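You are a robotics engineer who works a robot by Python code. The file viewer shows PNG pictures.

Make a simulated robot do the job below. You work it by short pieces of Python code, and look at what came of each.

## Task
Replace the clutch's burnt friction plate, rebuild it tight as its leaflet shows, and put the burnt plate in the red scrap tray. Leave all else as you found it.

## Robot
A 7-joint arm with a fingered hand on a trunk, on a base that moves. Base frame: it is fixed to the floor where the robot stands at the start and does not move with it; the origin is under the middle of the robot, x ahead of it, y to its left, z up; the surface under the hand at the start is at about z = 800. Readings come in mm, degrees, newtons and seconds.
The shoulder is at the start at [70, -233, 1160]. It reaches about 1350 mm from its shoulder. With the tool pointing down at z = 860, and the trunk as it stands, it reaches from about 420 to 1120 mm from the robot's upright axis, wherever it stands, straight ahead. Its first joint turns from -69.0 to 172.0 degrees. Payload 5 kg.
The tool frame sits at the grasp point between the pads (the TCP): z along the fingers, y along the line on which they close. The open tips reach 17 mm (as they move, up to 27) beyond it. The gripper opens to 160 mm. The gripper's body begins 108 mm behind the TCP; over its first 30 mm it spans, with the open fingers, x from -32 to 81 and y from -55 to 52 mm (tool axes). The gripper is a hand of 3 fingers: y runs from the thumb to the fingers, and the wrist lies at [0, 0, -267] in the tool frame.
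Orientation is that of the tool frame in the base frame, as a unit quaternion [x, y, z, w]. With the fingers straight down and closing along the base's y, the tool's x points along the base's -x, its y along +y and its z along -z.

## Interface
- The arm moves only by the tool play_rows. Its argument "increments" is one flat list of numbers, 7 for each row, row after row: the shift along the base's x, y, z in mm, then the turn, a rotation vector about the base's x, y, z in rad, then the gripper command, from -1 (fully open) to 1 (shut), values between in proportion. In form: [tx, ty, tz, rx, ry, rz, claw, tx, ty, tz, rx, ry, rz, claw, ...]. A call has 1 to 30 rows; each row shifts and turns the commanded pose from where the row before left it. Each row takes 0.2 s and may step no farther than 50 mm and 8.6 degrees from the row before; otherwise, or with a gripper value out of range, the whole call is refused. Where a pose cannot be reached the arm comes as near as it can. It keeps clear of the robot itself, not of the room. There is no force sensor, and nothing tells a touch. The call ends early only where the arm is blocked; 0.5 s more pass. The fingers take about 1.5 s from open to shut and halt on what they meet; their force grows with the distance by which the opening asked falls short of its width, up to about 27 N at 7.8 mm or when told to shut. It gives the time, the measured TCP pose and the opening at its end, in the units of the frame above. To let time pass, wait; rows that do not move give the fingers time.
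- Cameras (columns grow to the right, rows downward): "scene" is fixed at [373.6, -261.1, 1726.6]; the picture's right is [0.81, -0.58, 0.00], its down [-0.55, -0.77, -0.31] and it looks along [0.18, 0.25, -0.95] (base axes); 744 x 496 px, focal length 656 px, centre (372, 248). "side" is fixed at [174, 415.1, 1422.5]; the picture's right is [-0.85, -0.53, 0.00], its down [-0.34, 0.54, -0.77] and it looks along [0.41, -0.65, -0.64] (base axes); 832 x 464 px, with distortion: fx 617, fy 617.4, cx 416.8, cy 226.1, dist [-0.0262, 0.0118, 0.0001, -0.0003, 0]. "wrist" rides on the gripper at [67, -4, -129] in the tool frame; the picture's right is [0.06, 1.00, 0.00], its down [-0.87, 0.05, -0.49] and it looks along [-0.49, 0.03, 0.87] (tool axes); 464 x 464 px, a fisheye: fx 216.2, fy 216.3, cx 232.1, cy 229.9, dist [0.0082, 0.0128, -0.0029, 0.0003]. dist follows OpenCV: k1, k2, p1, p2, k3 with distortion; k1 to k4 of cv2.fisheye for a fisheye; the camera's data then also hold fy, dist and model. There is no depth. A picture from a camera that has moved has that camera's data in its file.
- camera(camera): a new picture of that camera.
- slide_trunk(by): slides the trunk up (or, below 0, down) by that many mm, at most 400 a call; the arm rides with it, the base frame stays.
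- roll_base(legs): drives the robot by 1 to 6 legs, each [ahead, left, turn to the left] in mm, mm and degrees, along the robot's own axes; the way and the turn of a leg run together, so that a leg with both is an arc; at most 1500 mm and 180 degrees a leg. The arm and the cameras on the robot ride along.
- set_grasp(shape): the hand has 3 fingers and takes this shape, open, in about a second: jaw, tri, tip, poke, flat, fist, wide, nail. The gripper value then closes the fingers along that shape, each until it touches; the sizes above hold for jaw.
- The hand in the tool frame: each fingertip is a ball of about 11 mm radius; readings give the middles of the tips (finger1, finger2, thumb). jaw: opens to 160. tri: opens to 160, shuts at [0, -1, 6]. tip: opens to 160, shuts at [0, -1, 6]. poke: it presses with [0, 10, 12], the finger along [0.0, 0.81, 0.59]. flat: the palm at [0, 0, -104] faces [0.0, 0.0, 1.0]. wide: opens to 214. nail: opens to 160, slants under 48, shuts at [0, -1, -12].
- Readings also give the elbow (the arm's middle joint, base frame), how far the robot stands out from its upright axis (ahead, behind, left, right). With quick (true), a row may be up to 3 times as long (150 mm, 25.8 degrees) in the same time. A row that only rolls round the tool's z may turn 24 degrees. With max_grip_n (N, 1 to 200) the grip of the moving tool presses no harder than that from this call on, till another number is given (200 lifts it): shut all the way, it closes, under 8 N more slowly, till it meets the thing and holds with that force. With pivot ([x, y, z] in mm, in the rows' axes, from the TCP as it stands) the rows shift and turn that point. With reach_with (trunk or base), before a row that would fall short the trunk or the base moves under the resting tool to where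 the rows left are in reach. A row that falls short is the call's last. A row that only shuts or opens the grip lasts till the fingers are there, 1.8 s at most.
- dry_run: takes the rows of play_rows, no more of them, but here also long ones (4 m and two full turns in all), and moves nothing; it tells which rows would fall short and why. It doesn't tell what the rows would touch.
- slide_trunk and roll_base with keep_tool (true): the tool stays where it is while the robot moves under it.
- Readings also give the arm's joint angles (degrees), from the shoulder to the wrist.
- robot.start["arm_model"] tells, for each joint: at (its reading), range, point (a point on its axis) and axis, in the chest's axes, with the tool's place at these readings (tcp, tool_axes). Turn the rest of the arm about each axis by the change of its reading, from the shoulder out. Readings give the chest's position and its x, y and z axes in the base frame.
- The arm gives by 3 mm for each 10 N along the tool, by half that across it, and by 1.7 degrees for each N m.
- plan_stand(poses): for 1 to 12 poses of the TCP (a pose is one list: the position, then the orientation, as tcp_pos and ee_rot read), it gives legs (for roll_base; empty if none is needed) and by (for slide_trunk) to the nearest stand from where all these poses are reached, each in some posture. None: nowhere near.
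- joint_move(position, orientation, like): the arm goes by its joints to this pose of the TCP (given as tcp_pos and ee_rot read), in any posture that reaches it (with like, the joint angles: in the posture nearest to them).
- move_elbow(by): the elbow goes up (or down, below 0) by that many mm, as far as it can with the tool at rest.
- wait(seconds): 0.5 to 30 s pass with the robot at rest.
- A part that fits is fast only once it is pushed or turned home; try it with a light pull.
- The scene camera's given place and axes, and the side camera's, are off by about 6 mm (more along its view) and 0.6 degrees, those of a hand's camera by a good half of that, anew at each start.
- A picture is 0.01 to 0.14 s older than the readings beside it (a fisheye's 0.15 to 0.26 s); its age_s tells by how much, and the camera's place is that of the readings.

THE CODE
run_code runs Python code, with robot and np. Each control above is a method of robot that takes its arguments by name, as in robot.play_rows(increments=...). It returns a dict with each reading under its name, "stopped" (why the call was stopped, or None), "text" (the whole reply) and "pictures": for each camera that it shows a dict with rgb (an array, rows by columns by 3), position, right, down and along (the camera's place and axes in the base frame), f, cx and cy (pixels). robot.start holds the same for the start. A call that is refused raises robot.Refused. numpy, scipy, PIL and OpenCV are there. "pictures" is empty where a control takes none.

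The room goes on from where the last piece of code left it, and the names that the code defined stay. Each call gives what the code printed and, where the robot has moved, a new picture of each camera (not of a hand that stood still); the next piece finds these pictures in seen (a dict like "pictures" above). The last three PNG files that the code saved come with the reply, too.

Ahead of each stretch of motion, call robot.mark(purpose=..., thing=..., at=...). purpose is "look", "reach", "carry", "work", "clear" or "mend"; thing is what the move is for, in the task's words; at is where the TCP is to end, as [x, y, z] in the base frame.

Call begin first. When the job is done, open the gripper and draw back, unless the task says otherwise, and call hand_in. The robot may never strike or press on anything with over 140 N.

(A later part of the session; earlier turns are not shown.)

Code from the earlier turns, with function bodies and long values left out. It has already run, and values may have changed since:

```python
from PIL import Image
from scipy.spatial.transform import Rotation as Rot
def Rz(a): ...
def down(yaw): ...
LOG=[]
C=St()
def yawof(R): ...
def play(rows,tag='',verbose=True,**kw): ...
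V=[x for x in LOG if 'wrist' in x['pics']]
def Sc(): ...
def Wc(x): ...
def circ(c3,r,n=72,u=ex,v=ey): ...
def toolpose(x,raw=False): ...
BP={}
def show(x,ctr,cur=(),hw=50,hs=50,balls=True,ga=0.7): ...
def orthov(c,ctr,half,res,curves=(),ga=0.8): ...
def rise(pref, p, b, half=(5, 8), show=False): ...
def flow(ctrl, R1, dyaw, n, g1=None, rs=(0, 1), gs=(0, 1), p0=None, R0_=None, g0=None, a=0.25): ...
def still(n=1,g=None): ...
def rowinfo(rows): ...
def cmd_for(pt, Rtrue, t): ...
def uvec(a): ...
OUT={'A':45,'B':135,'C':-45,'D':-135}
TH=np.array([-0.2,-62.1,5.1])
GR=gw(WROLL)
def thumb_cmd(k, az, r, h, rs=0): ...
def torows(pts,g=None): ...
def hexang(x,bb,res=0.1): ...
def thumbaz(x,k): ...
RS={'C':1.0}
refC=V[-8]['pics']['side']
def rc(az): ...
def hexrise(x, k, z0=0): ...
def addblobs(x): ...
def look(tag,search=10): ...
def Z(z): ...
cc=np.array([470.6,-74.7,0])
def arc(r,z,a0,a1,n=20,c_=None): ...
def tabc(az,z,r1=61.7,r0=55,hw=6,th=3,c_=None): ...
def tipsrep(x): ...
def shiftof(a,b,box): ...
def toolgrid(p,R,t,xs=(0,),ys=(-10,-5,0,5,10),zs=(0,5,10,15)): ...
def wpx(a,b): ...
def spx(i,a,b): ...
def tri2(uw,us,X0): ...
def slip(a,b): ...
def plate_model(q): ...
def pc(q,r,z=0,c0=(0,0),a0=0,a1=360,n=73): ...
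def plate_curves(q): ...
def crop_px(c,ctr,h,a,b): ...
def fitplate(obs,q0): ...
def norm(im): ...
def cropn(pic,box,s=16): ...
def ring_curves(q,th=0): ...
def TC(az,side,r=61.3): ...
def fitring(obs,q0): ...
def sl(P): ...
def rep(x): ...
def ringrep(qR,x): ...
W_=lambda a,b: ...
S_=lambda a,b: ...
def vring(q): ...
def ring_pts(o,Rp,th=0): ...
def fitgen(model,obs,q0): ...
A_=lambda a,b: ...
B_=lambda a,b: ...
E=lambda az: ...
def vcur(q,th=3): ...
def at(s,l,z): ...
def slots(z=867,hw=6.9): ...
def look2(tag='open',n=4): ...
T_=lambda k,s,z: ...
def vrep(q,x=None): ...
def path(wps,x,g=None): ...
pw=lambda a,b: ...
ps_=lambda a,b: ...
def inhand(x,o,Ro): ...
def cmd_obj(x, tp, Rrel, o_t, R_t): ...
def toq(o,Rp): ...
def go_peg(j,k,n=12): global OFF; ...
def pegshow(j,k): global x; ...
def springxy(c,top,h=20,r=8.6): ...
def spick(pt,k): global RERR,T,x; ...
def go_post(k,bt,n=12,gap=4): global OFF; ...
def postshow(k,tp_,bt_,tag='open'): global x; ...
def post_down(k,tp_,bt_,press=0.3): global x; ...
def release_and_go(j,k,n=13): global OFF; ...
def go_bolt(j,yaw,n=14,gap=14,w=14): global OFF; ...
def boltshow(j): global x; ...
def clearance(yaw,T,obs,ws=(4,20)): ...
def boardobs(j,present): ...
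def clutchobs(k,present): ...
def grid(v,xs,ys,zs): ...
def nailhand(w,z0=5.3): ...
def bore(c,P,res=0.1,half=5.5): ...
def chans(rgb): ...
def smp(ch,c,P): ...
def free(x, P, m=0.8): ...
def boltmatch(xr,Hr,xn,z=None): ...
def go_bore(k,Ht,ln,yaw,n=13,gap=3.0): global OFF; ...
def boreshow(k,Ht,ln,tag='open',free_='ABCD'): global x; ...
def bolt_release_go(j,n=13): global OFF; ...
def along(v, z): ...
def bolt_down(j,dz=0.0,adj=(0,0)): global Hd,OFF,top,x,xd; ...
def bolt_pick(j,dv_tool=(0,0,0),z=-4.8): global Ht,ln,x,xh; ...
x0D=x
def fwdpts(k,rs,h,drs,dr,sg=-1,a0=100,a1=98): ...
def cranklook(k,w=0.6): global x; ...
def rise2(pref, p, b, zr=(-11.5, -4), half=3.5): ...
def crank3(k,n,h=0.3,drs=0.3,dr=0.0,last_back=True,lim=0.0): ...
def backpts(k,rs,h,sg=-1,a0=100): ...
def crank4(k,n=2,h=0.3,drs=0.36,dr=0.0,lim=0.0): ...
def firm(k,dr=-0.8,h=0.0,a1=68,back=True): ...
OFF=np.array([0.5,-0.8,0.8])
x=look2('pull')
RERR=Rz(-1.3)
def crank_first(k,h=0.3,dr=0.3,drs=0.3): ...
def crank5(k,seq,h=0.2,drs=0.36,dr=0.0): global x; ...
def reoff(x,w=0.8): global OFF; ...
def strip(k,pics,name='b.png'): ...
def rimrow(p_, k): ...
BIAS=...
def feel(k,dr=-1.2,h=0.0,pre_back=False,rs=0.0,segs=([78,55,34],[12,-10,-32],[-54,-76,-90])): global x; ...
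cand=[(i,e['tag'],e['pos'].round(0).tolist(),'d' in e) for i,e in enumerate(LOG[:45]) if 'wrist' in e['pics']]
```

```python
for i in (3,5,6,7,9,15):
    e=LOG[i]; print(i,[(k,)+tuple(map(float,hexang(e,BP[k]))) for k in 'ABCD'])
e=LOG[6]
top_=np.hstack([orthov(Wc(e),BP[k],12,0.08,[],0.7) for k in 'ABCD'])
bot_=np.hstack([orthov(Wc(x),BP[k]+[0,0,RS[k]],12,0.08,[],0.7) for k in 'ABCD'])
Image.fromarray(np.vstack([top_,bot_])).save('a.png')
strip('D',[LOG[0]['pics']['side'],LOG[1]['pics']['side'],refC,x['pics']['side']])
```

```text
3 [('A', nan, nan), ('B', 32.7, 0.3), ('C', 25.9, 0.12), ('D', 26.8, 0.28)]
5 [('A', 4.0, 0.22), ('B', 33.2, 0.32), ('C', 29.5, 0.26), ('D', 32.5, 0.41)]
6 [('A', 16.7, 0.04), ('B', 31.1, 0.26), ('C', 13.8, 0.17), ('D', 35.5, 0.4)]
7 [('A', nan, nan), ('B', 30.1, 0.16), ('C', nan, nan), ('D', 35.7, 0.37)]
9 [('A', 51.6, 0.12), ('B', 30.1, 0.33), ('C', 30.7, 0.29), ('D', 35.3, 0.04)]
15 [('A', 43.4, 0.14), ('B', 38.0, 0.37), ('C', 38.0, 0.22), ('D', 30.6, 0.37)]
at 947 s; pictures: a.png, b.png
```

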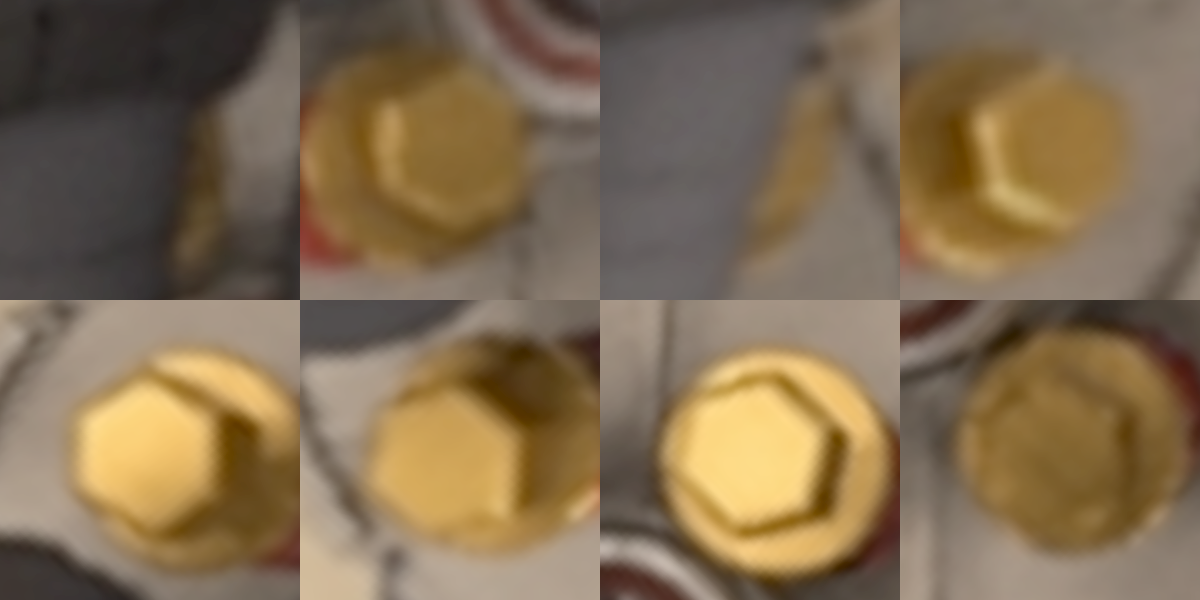

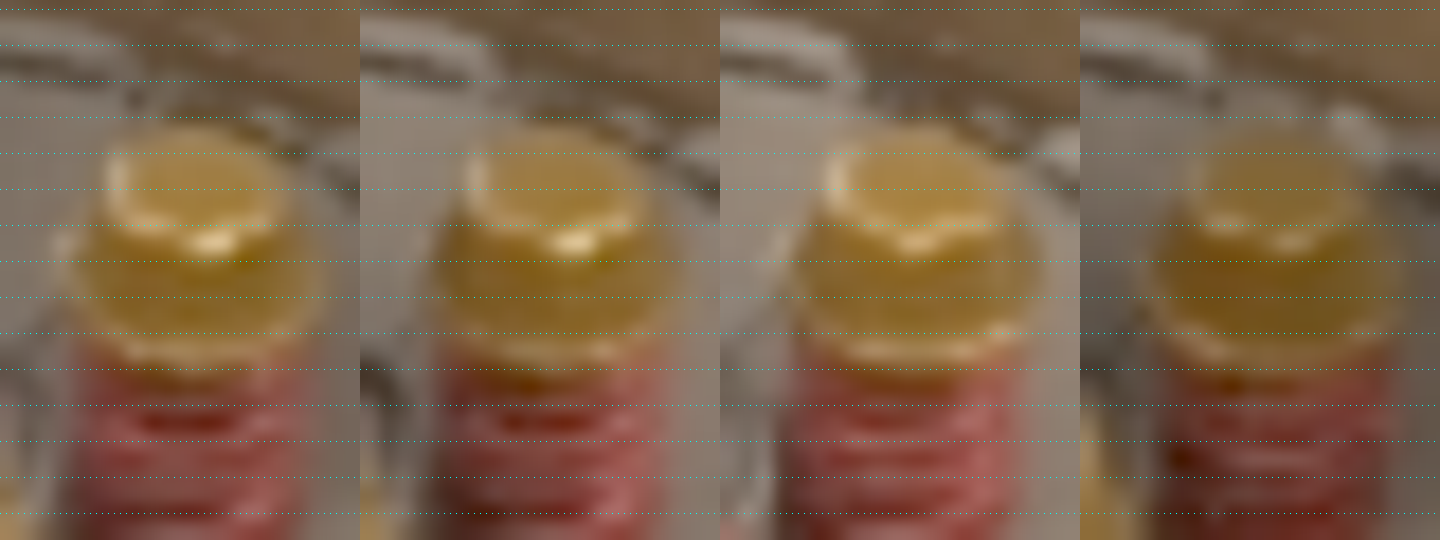

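```python
refC0=refC; refC=dict(LOG[1]['pics']['side']); refC['rgb']=((LOG[0]['pics']['side']['rgb'].astype(float)+LOG[1]['pics']['side']['rgb'])/2).round().astype(np.uint8)
def next_bolt(k,dyaw,n):
    global x,RERR
    yaw=OUT[k]+90; bb=np.array(BP[k],float)
    p1,R1=cmd_for(bb+22*uvec(OUT[k]+100)+[0,0,17+RS[k]],down(yaw),TH)
    r0=[[0,0,8,0,0,0,GR],[0,0,14,0,0,0,GR]]
    rows=r0+flow([C.p+[0,0,45],p1+[0,0,22],p1],R1,dyaw,n,rs=(0.0,0.92),p0=C.p+[0,0,22],a=0.2)+still(2,GR)
    rowinfo(rows); print(np.c_[C.p+OFF+np.cumsum(np.array(rows)[:,:3],0),np.degrees(np.cumsum(np.array(rows)[:,5]))].round(0).tolist())
    robot.mark(purpose='reach',thing='clutch bolt',at=list(map(float,p1+OFF-[0,0,16])))
    play(rows,'to '+k,quick=True)
    x=look2('pull'); p,R=toolpose(x); rv=Rot.from_matrix(R@C.R.T).as_rotvec(degrees=True); print(x['tips'].round(1).tolist(),'off',(p-C.p-OFF).round(1),*thumbaz(x,k),'rerr',rv.round(2),'bias',(p-x['pos']).round(1))
    RERR=Rz(rv[2]); reoff(x,1.0)
    for i in 'ABCD': print(i,*rise(refC,x['pics']['side'],BP[i]),'|',*rise2(refC,x['pics']['side'],BP[i]),'|',*rimrow(x['pics']['side'],i),*rimrow(refC,i),'| hex',*hexang(x,BP[i]+[0,0,RS[i]]),'outline',hexrise(x,i))
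    show(x,np.r_[cc[:2],890],[circ(BP[i]+[0,0,RS[i]],6) for i in 'ABCD'],hw=70,hs=50)
next_bolt('B',90,8)
```

```text
12 rows, max step 14.0 mm, 14.6 deg
[[427.0, -88.0, 911.0, 0.0], [427.0, -88.0, 925.0, 0.0], [427.0, -88.0, 929.0, 7.0], [434.0, -91.0, 937.0, 21.0], [444.0, -97.0, 940.0, 36.0], [455.0, -103.0, 941.0, 50.0], [466.0, -108.0, 939.0, 65.0], [476.0, -114.0, 935.0, 80.0], [483.0, -117.0, 927.0, 90.0], [483.0, -117.0, 923.0, 91.0], [483.0, -117.0, 923.0, 91.0], [483.0, -117.0, 923.0, 91.0]]
to B t 949.4 pos [ 483.1 -118.1  922.2] err [ 1.24 -1.26  6.28] rerr [-0.09  0.21 -1.12] yaw -134.8 w 98.7 
   tips [[15.1, 60.2, 5.9], [-14.7, 60.2, 6.1], [-0.5, -61.6, 4.8]] q [ 129.    25.8 -129.2  113.3  -58.5   24.2 -142.8]
[[15.1, 60.2, 5.9], [-14.7, 60.2, 6.1], [-0.5, -61.6, 4.8]] off [-0.9 -1.1  0.1] 100.7 24.0 22.3 rerr [-0.12  0.18 -1.13] bias [-0.6 -0.3  0.9]
A -0.1 0.99 | -0.35 1.0 | -16.6 -14.98 -16.25 -14.72 | hex 27.7 0.45 outline -2.43
B 4.6 0.97 | 4.5 0.96 | -11.19 -9.83 -16.87 -15.0 | hex 22.3 0.41 outline 4.47
C 4.85 0.98 | 4.1 0.96 | -10.63 -8.58 -15.78 -14.32 | hex 16.8 0.52 outline 5.44
D -0.3 0.0 | 1.05 0.95 | -20.82 -19.8 -16.04 -14.59 | hex 32.4 0.5 outline 0.12
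at 949 s; pictures: scene, wrist, side, a.png, b.png
```

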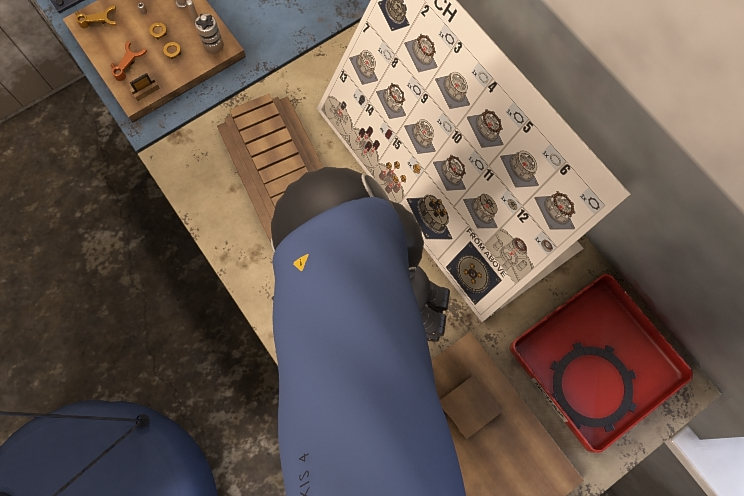

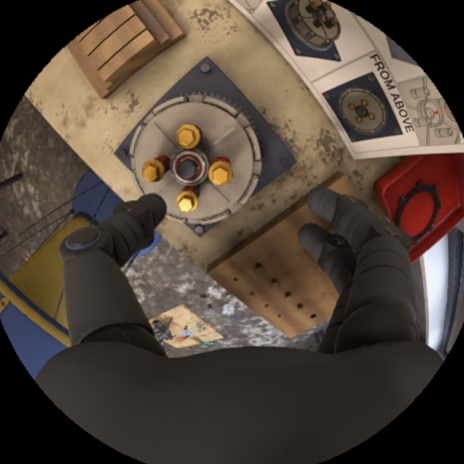

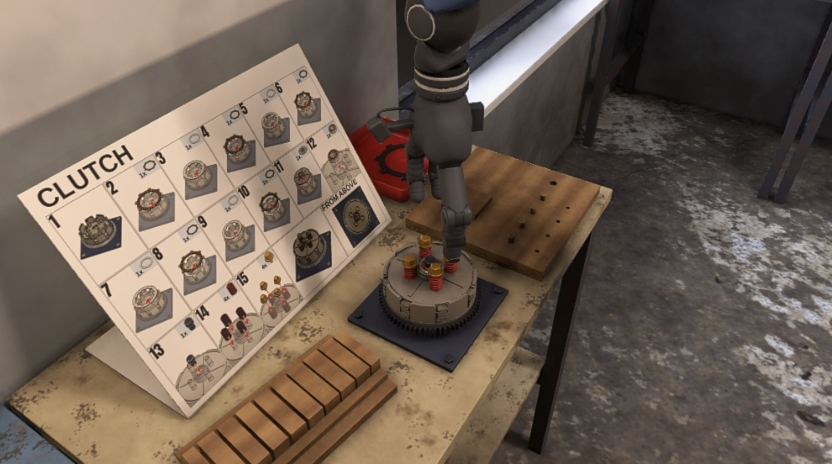

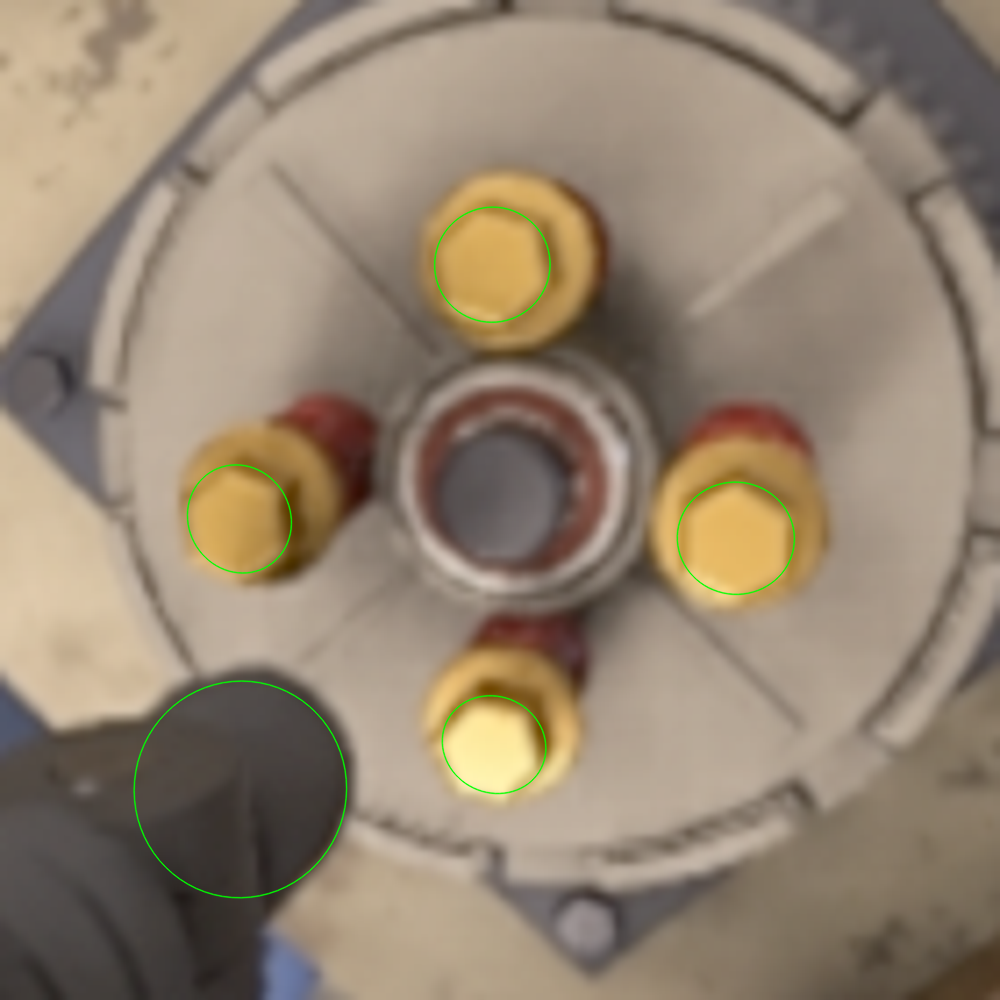

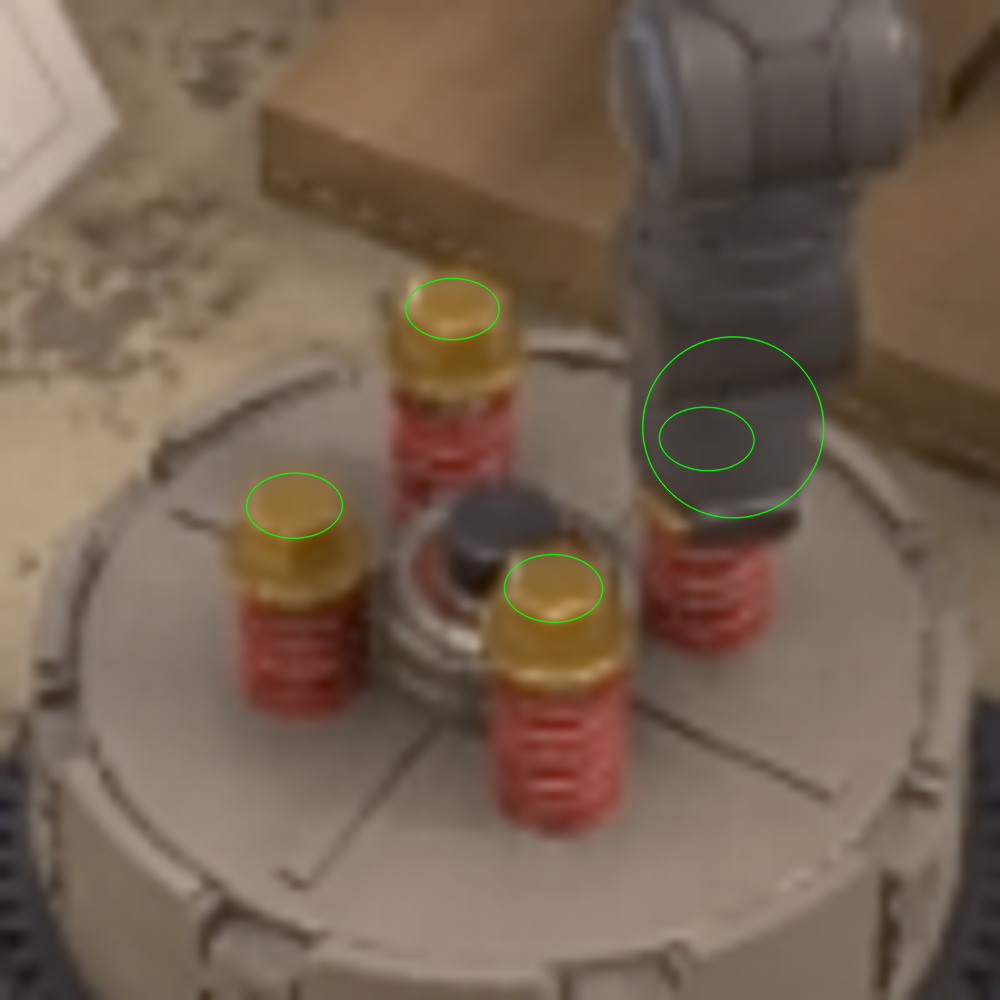

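```python
BIAS=np.array([-0.6,-0.3,0.9])
def estimate(k):
    s=x['pics']['side']; rr=rimrow(s,k); r0=rimrow(refC,k); v=[rise2(refC,s,BP[k])[0],rr[0]-r0[0],rr[1]-r0[1]]
    print('   est',np.round(v,2),'%.2f'%np.median(v)); return float(np.median(v))
crank_first('B',h=0.2,dr=0.2); estimate('B')
crank5('B','fbfb',h=0.0,dr=-0.5); estimate('B')
strip('B',[refC,x0D['pics']['side'],x['pics']['side']])
```

```text
rs 4.5 thumb 102.2 20.6 4.3 hex 36.6 0.43 off [ 0.3  1.1 -1.5] pos [ 0.9  0.5 -1.4] side 4.05 0.93 wrist 5.65 outline 4.17 29
   est [4.1  4.49 4.49] 4.49
rs 3.8 thumb 112.6 20.9 3.9 hex 45.7 0.55 off [ 2.9 -0.6  0.3] pos [ 2.1 -0.5  1.9] side 3.75 0.95 wrist 4.43 outline 3.97 28
   rise2 3.8 0.97
   est [3.8  4.24 3.73] 3.80
at 959 s; pictures: scene, wrist, side, a.png, b.png
```

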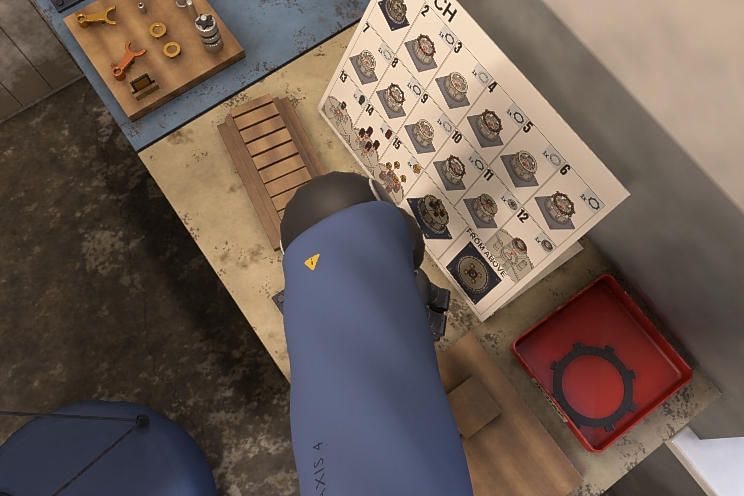

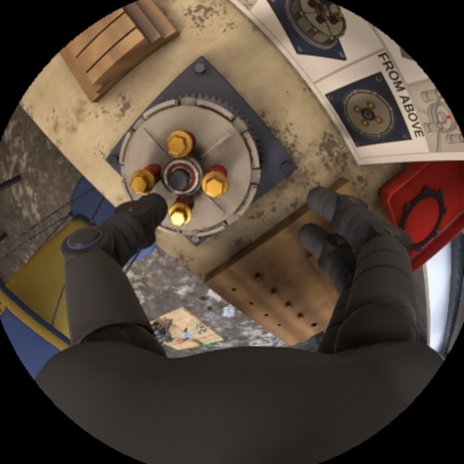

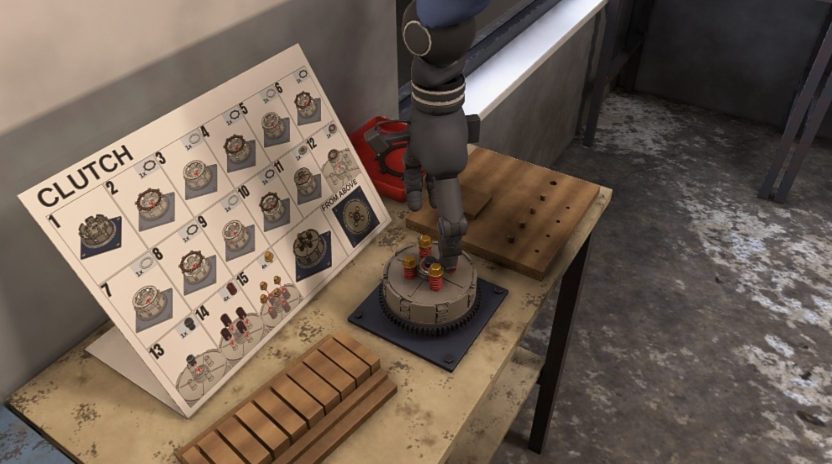

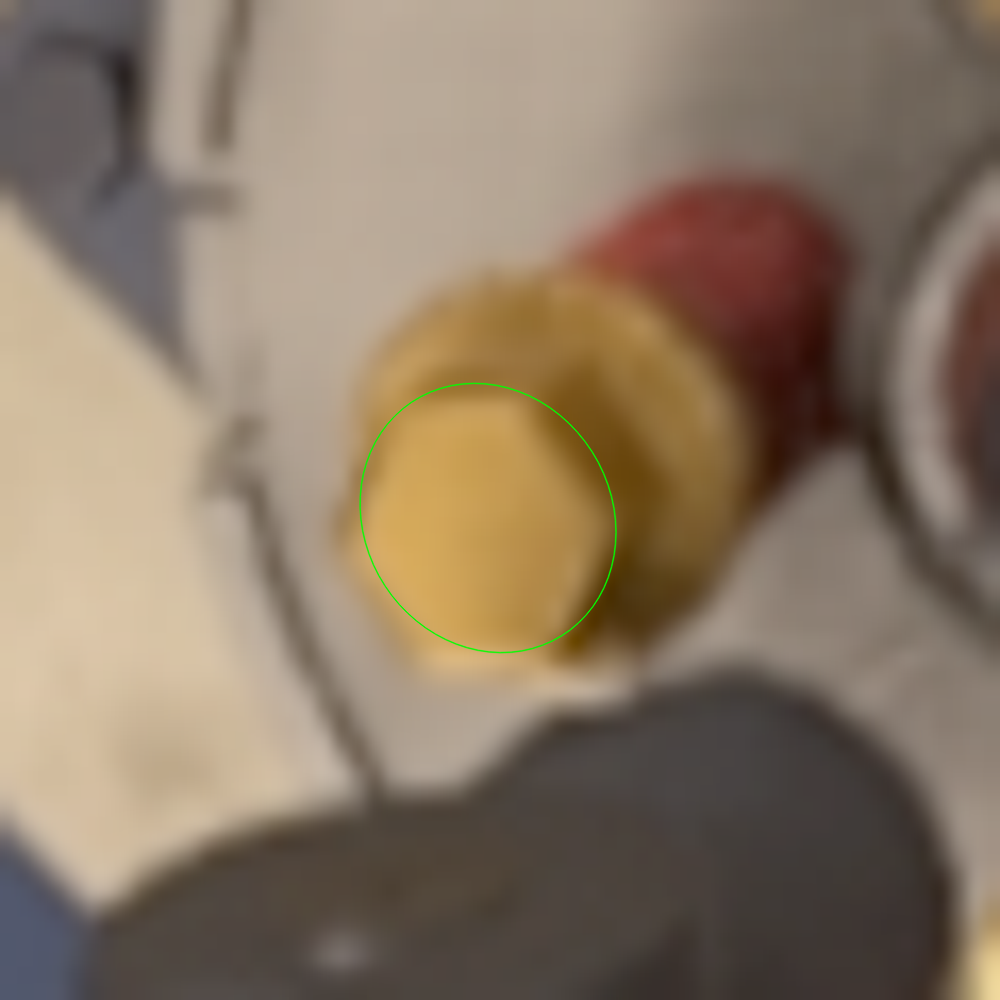

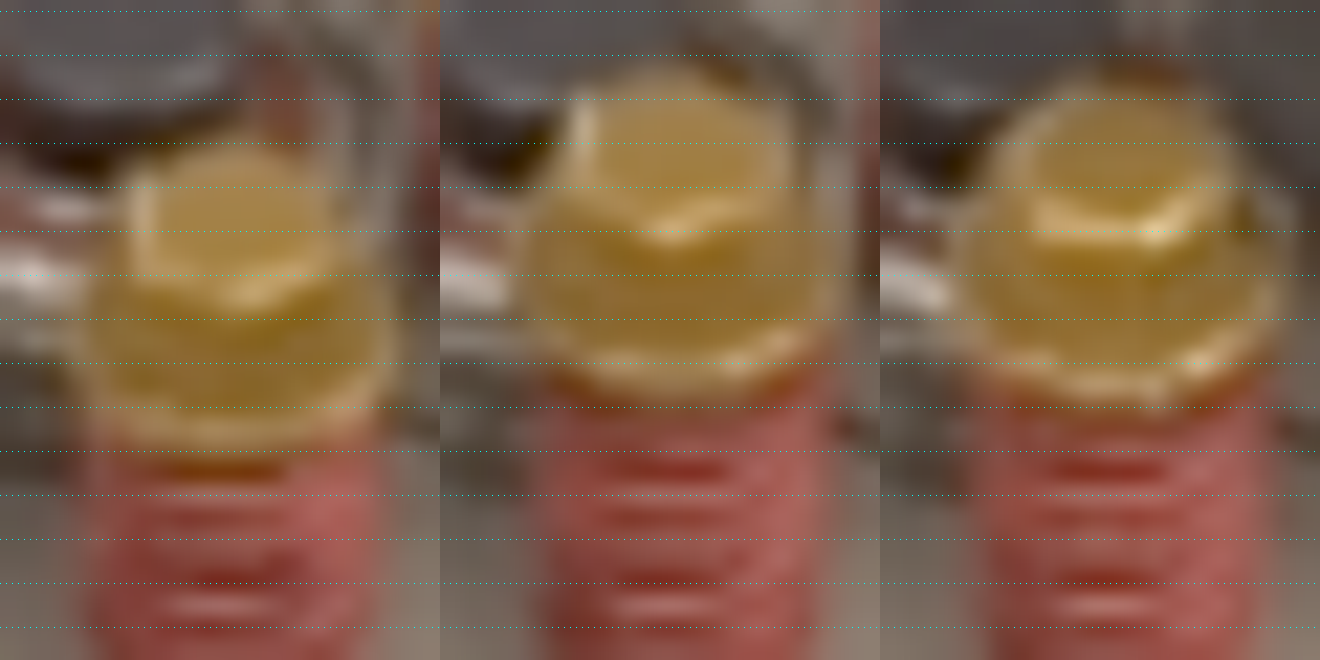

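```python
RS['B']=3.95
for i in range(7):
    r_,r2=crank5('B','fbfb',h=0.0,dr=-0.6,drs=0.32); est=estimate('B')
    RS['B']=float(np.clip(est+0.1,RS['B']-0.4,RS['B']+0.6))
    if est<1.0: break
strip('B',[refC,x['pics']['side']])
```

```text
rs 3.3 thumb 98.0 22.0 3.9 hex 51.1 0.21 off [-2.  -0.   1.2] pos [-2.1 -0.4  0.9] side 3.35 0.92 wrist 4.11 outline 3.18 28
   rise2 3.65 0.99
   est [3.65 4.16 3.64] 3.65
rs 3.1 thumb 98.5 22.0 3.0 hex 42.1 0.33 off [-1.8 -0.1  0.6] pos [-2.1 -1.3  0.7] side 2.85 0.93 wrist 3.41 outline 2.65 28
   rise2 3.4 0.98
   est [3.4  3.73 3.64] 3.64
rs 3.1 thumb 103.8 20.1 2.9 hex 51.7 0.45 off [0.9 0.4 0.4] pos [ 0.7 -0.1 -0.1] side 2.2 0.93 wrist 2.77 outline 2.06 28
   rise2 2.75 0.93
   est [2.75 2.8  2.45] 2.75
rs 2.2 thumb 104.8 22.7 3.0 hex 41.7 0.4 off [-0.1 -2.   1.4] pos [ 0.2 -2.8  1.7] side 1.4 0.96 wrist 1.56 outline 1.7 28
   rise2 0.95 0.92
   est [0.95 2.63 2.03] 2.03
rs 1.5 thumb 103.2 21.4 2.3 hex 38.0 0.47 off [ 0.  -0.6  1.5] pos [-1.  -0.2  2.5] side 0.85 0.94 wrist 1.14 outline 1.03 27
   rise2 0.7 0.95
   est [ 0.7  -4.15 -5.09] -4.15
at 990 s; pictures: scene, wrist, side, a.png, b.png
```

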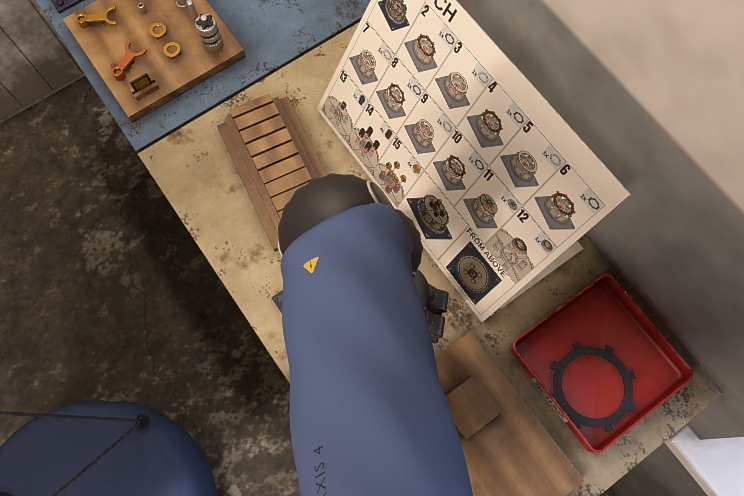

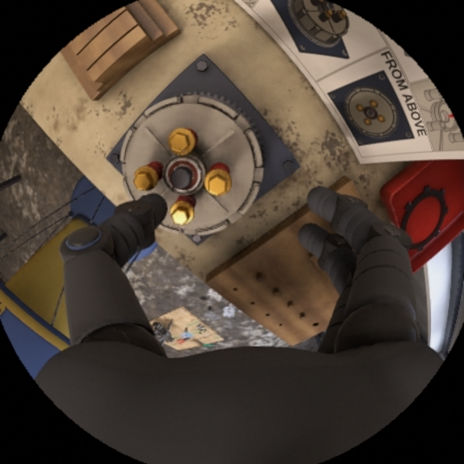

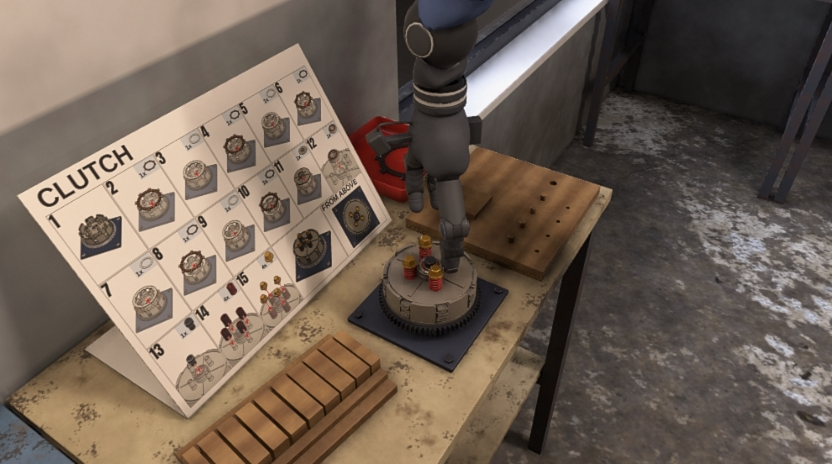

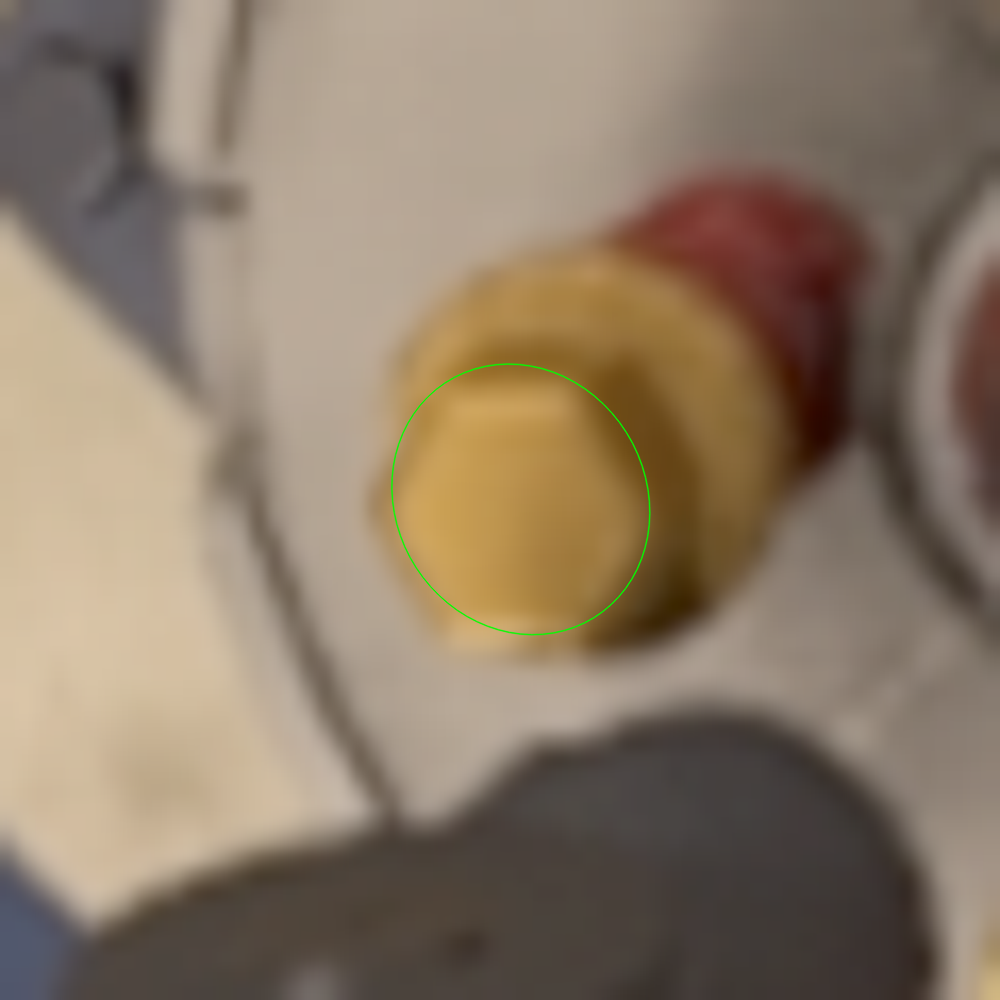

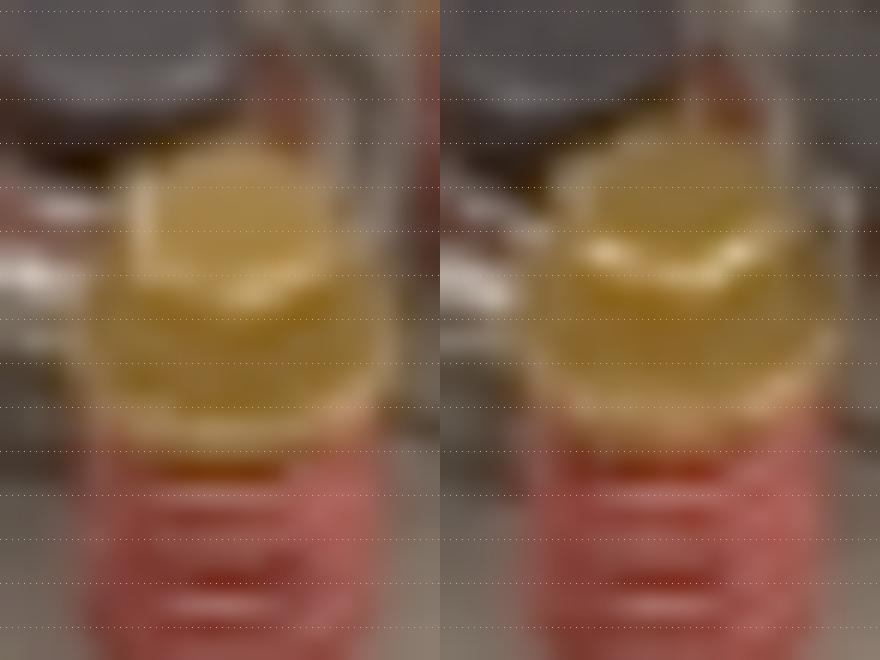

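```python
RS['B']=1.15; xp=x
crank5('B','fbfb',h=0.0,dr=-0.6,drs=0.32); estimate('B')
strip('B',[refC,xp['pics']['side'],x['pics']['side']])
```

```text
rs 0.5 thumb 101.5 22.1 0.1 hex 54.4 0.23 off [-0.9 -0.8  0.3] pos [-1.5 -1.4  1.2] side 0.4 0.92 wrist 0.61 outline 0.35 27
   rise2 0.6 0.98
   est [0.6  0.76 1.44] 0.76
at 997 s; pictures: scene, wrist, side, a.png, b.png
```

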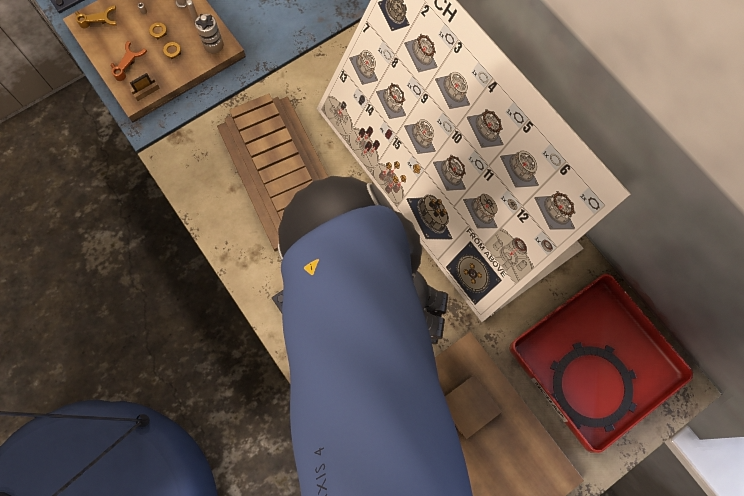

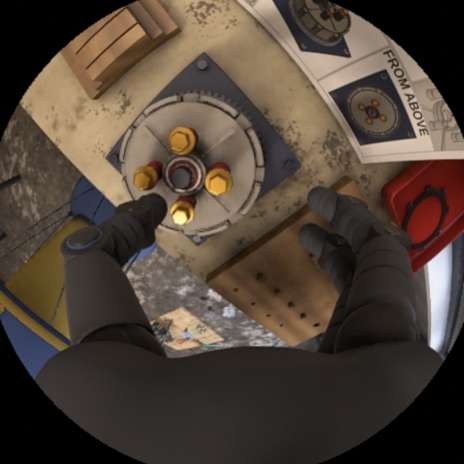

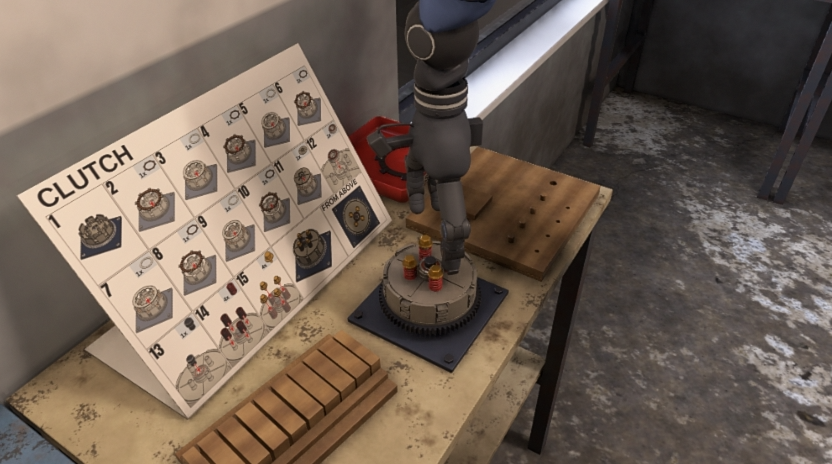

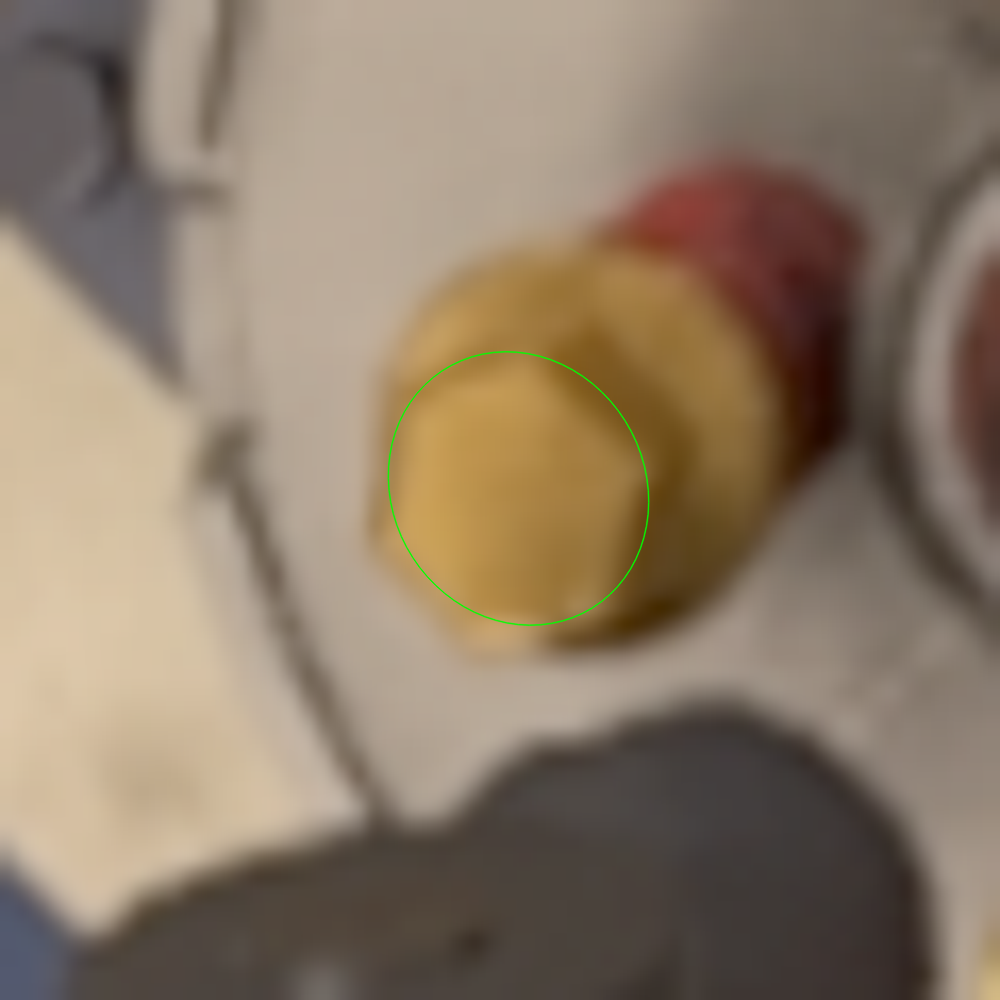

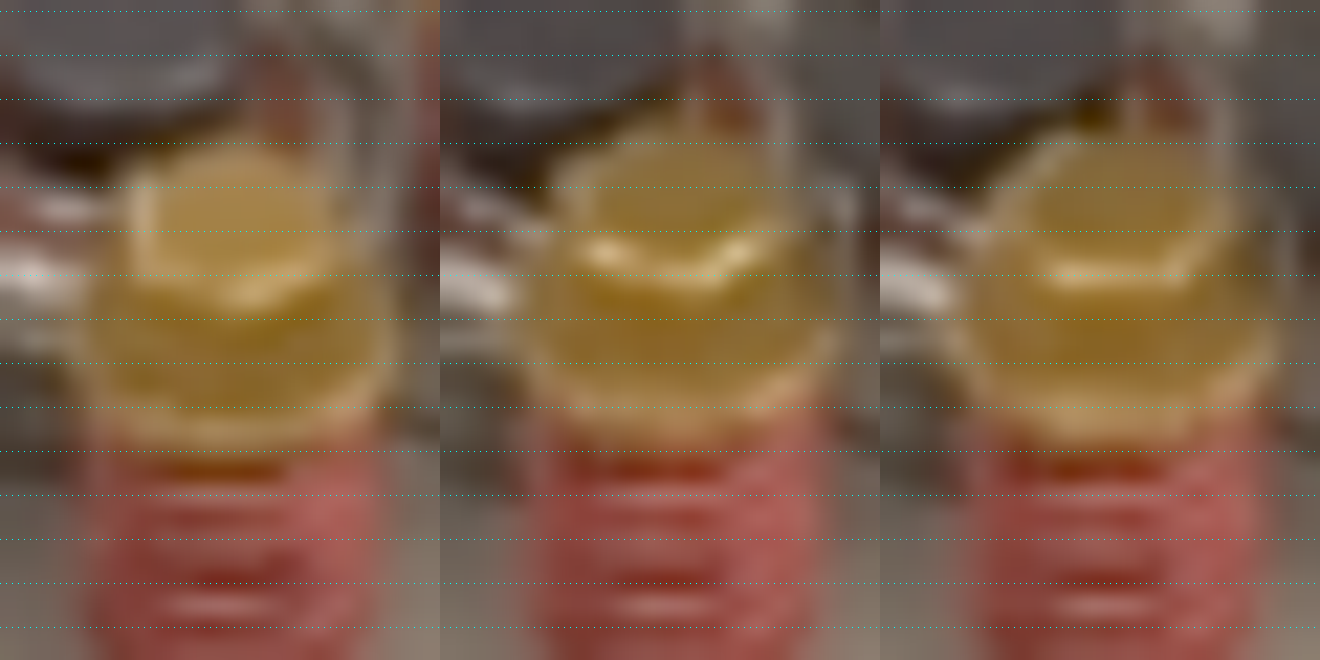

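```python
RS['B']=0.7; BIAS=np.array([0.3,0.3,-0.3])
crank5('B','fb',h=0.0,dr=-0.8,drs=0.3); estimate('B')
st=feel('B',dr=-1.3,rs=0.2); estimate('B'); strip('B',[refC,x['pics']['side']])
```

```text
rs 0.4 thumb 102.2 20.5 0.4 hex 42.5 0.39 off [ 0.1  0.9 -0.5] pos [-0.1  0.9  0.3] side 0.1 0.92 wrist 0.5 outline 0.01 28
   rise2 0.5 0.97
   est [0.5  0.17 1.27] 0.50
  aim 34 thumb az 46 r 17.2 z 1.6 twist 1.7 [ -0.1 -65.3   3.8] hex 38.0 0.16 pic 59.4 18.6 3.1
  aim -32 thumb az -25 r 15.6 z 3.1 twist 0.0 [ -0.1 -65.3   3.8] hex 51.7 0.56 pic -23.2 15.8 3.3
  aim -90 thumb az -113 r 16.1 z 1.1 twist -0.9 [ -0.1 -56.    5.1] hex 36.5 0.54 pic -109.8 16.1 2.4
rs 0.2 thumb 99.3 22.8 0.5 hex 27.3 0.42 off [-1.6 -0.2 -0.3] pos [-2.  -1.2 -0.1] side -0.2 0.9 wrist -0.2 outline -0.81 26
went round
   est [0.35 0.51 0.59] 0.51
at 1005 s; pictures: scene, wrist, side, a.png, b.png
```

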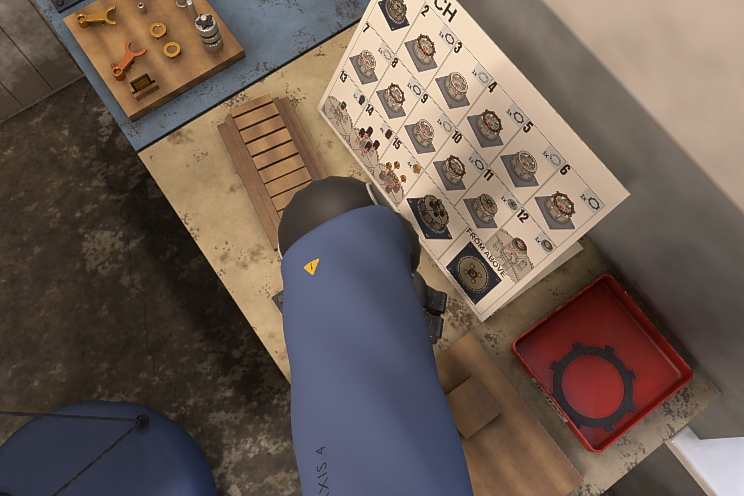

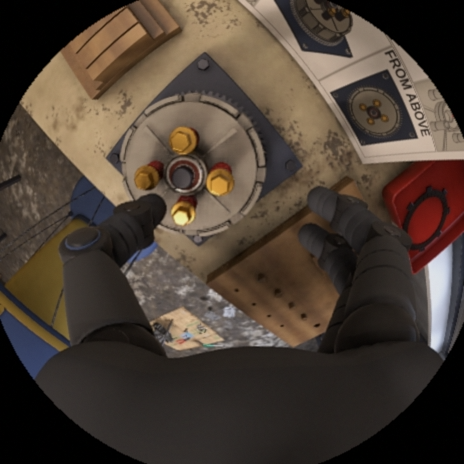

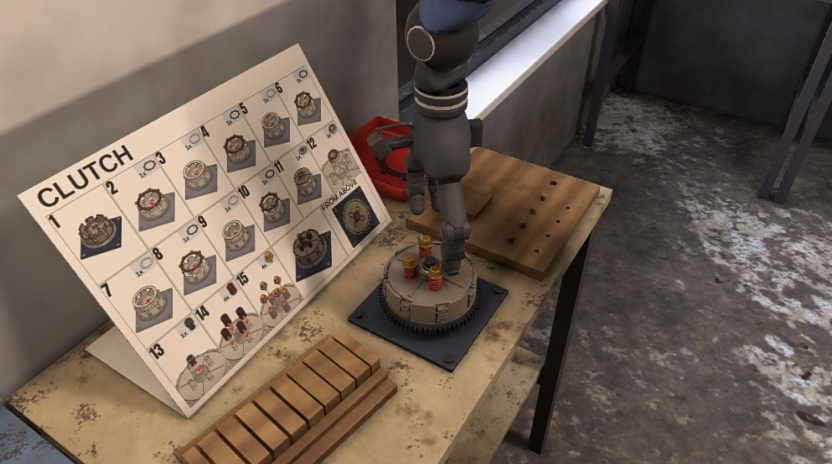

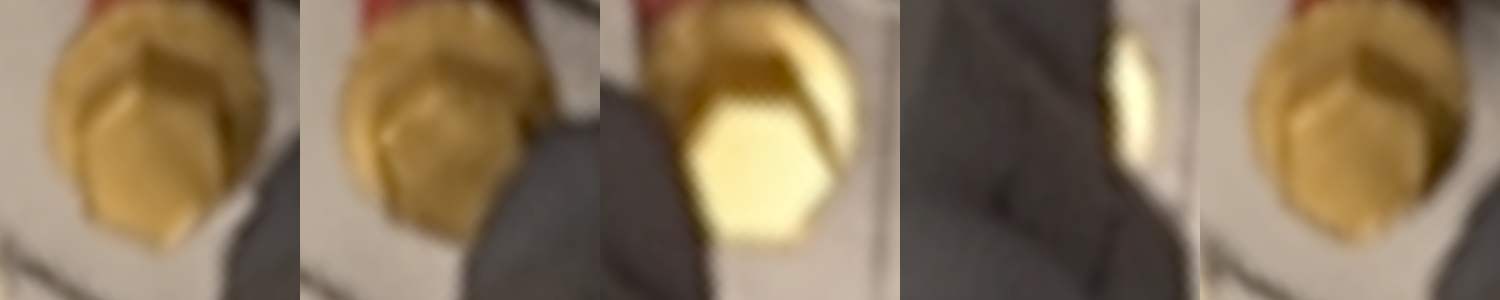

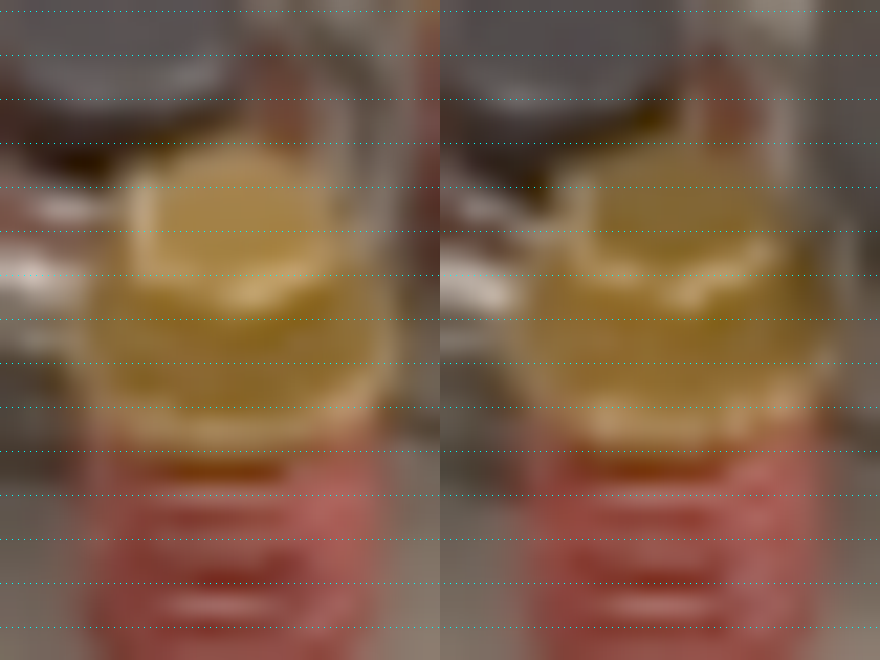

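```python
st=feel('B',dr=-1.4,rs=0.0,h=-0.2); estimate('B'); strip('B',[refC,x['pics']['side']])
```

```text
aim 34 thumb az 26 r 18.2 z 1.8 twist 1.2 [ -0.9 -67.7   4.4] hex 19.9 0.14 pic 53.5 21.5 1.5
  aim -32 thumb az -27 r 16.4 z 2.3 twist -0.2 [ -0.2 -65.4   3.9] hex 46.2 0.59 pic -25.5 16.0 2.4
  aim -90 thumb az -119 r 19.3 z -0.3 twist -1.0 [  0.6 -54.1   6.1] hex nan nan pic -120.6 18.4 0.4
rs 0.0 thumb 105.2 19.9 -0.2 hex 9.3 0.28 off [ 1.3  0.5 -1. ] pos [ 1.8  0.6 -2. ] side -0.65 0.9 wrist 0.65 outline -0.4 27
went round
   est [0.1  0.09 0.17] 0.10
at 1011 s; pictures: scene, wrist, side, a.png, b.png
```

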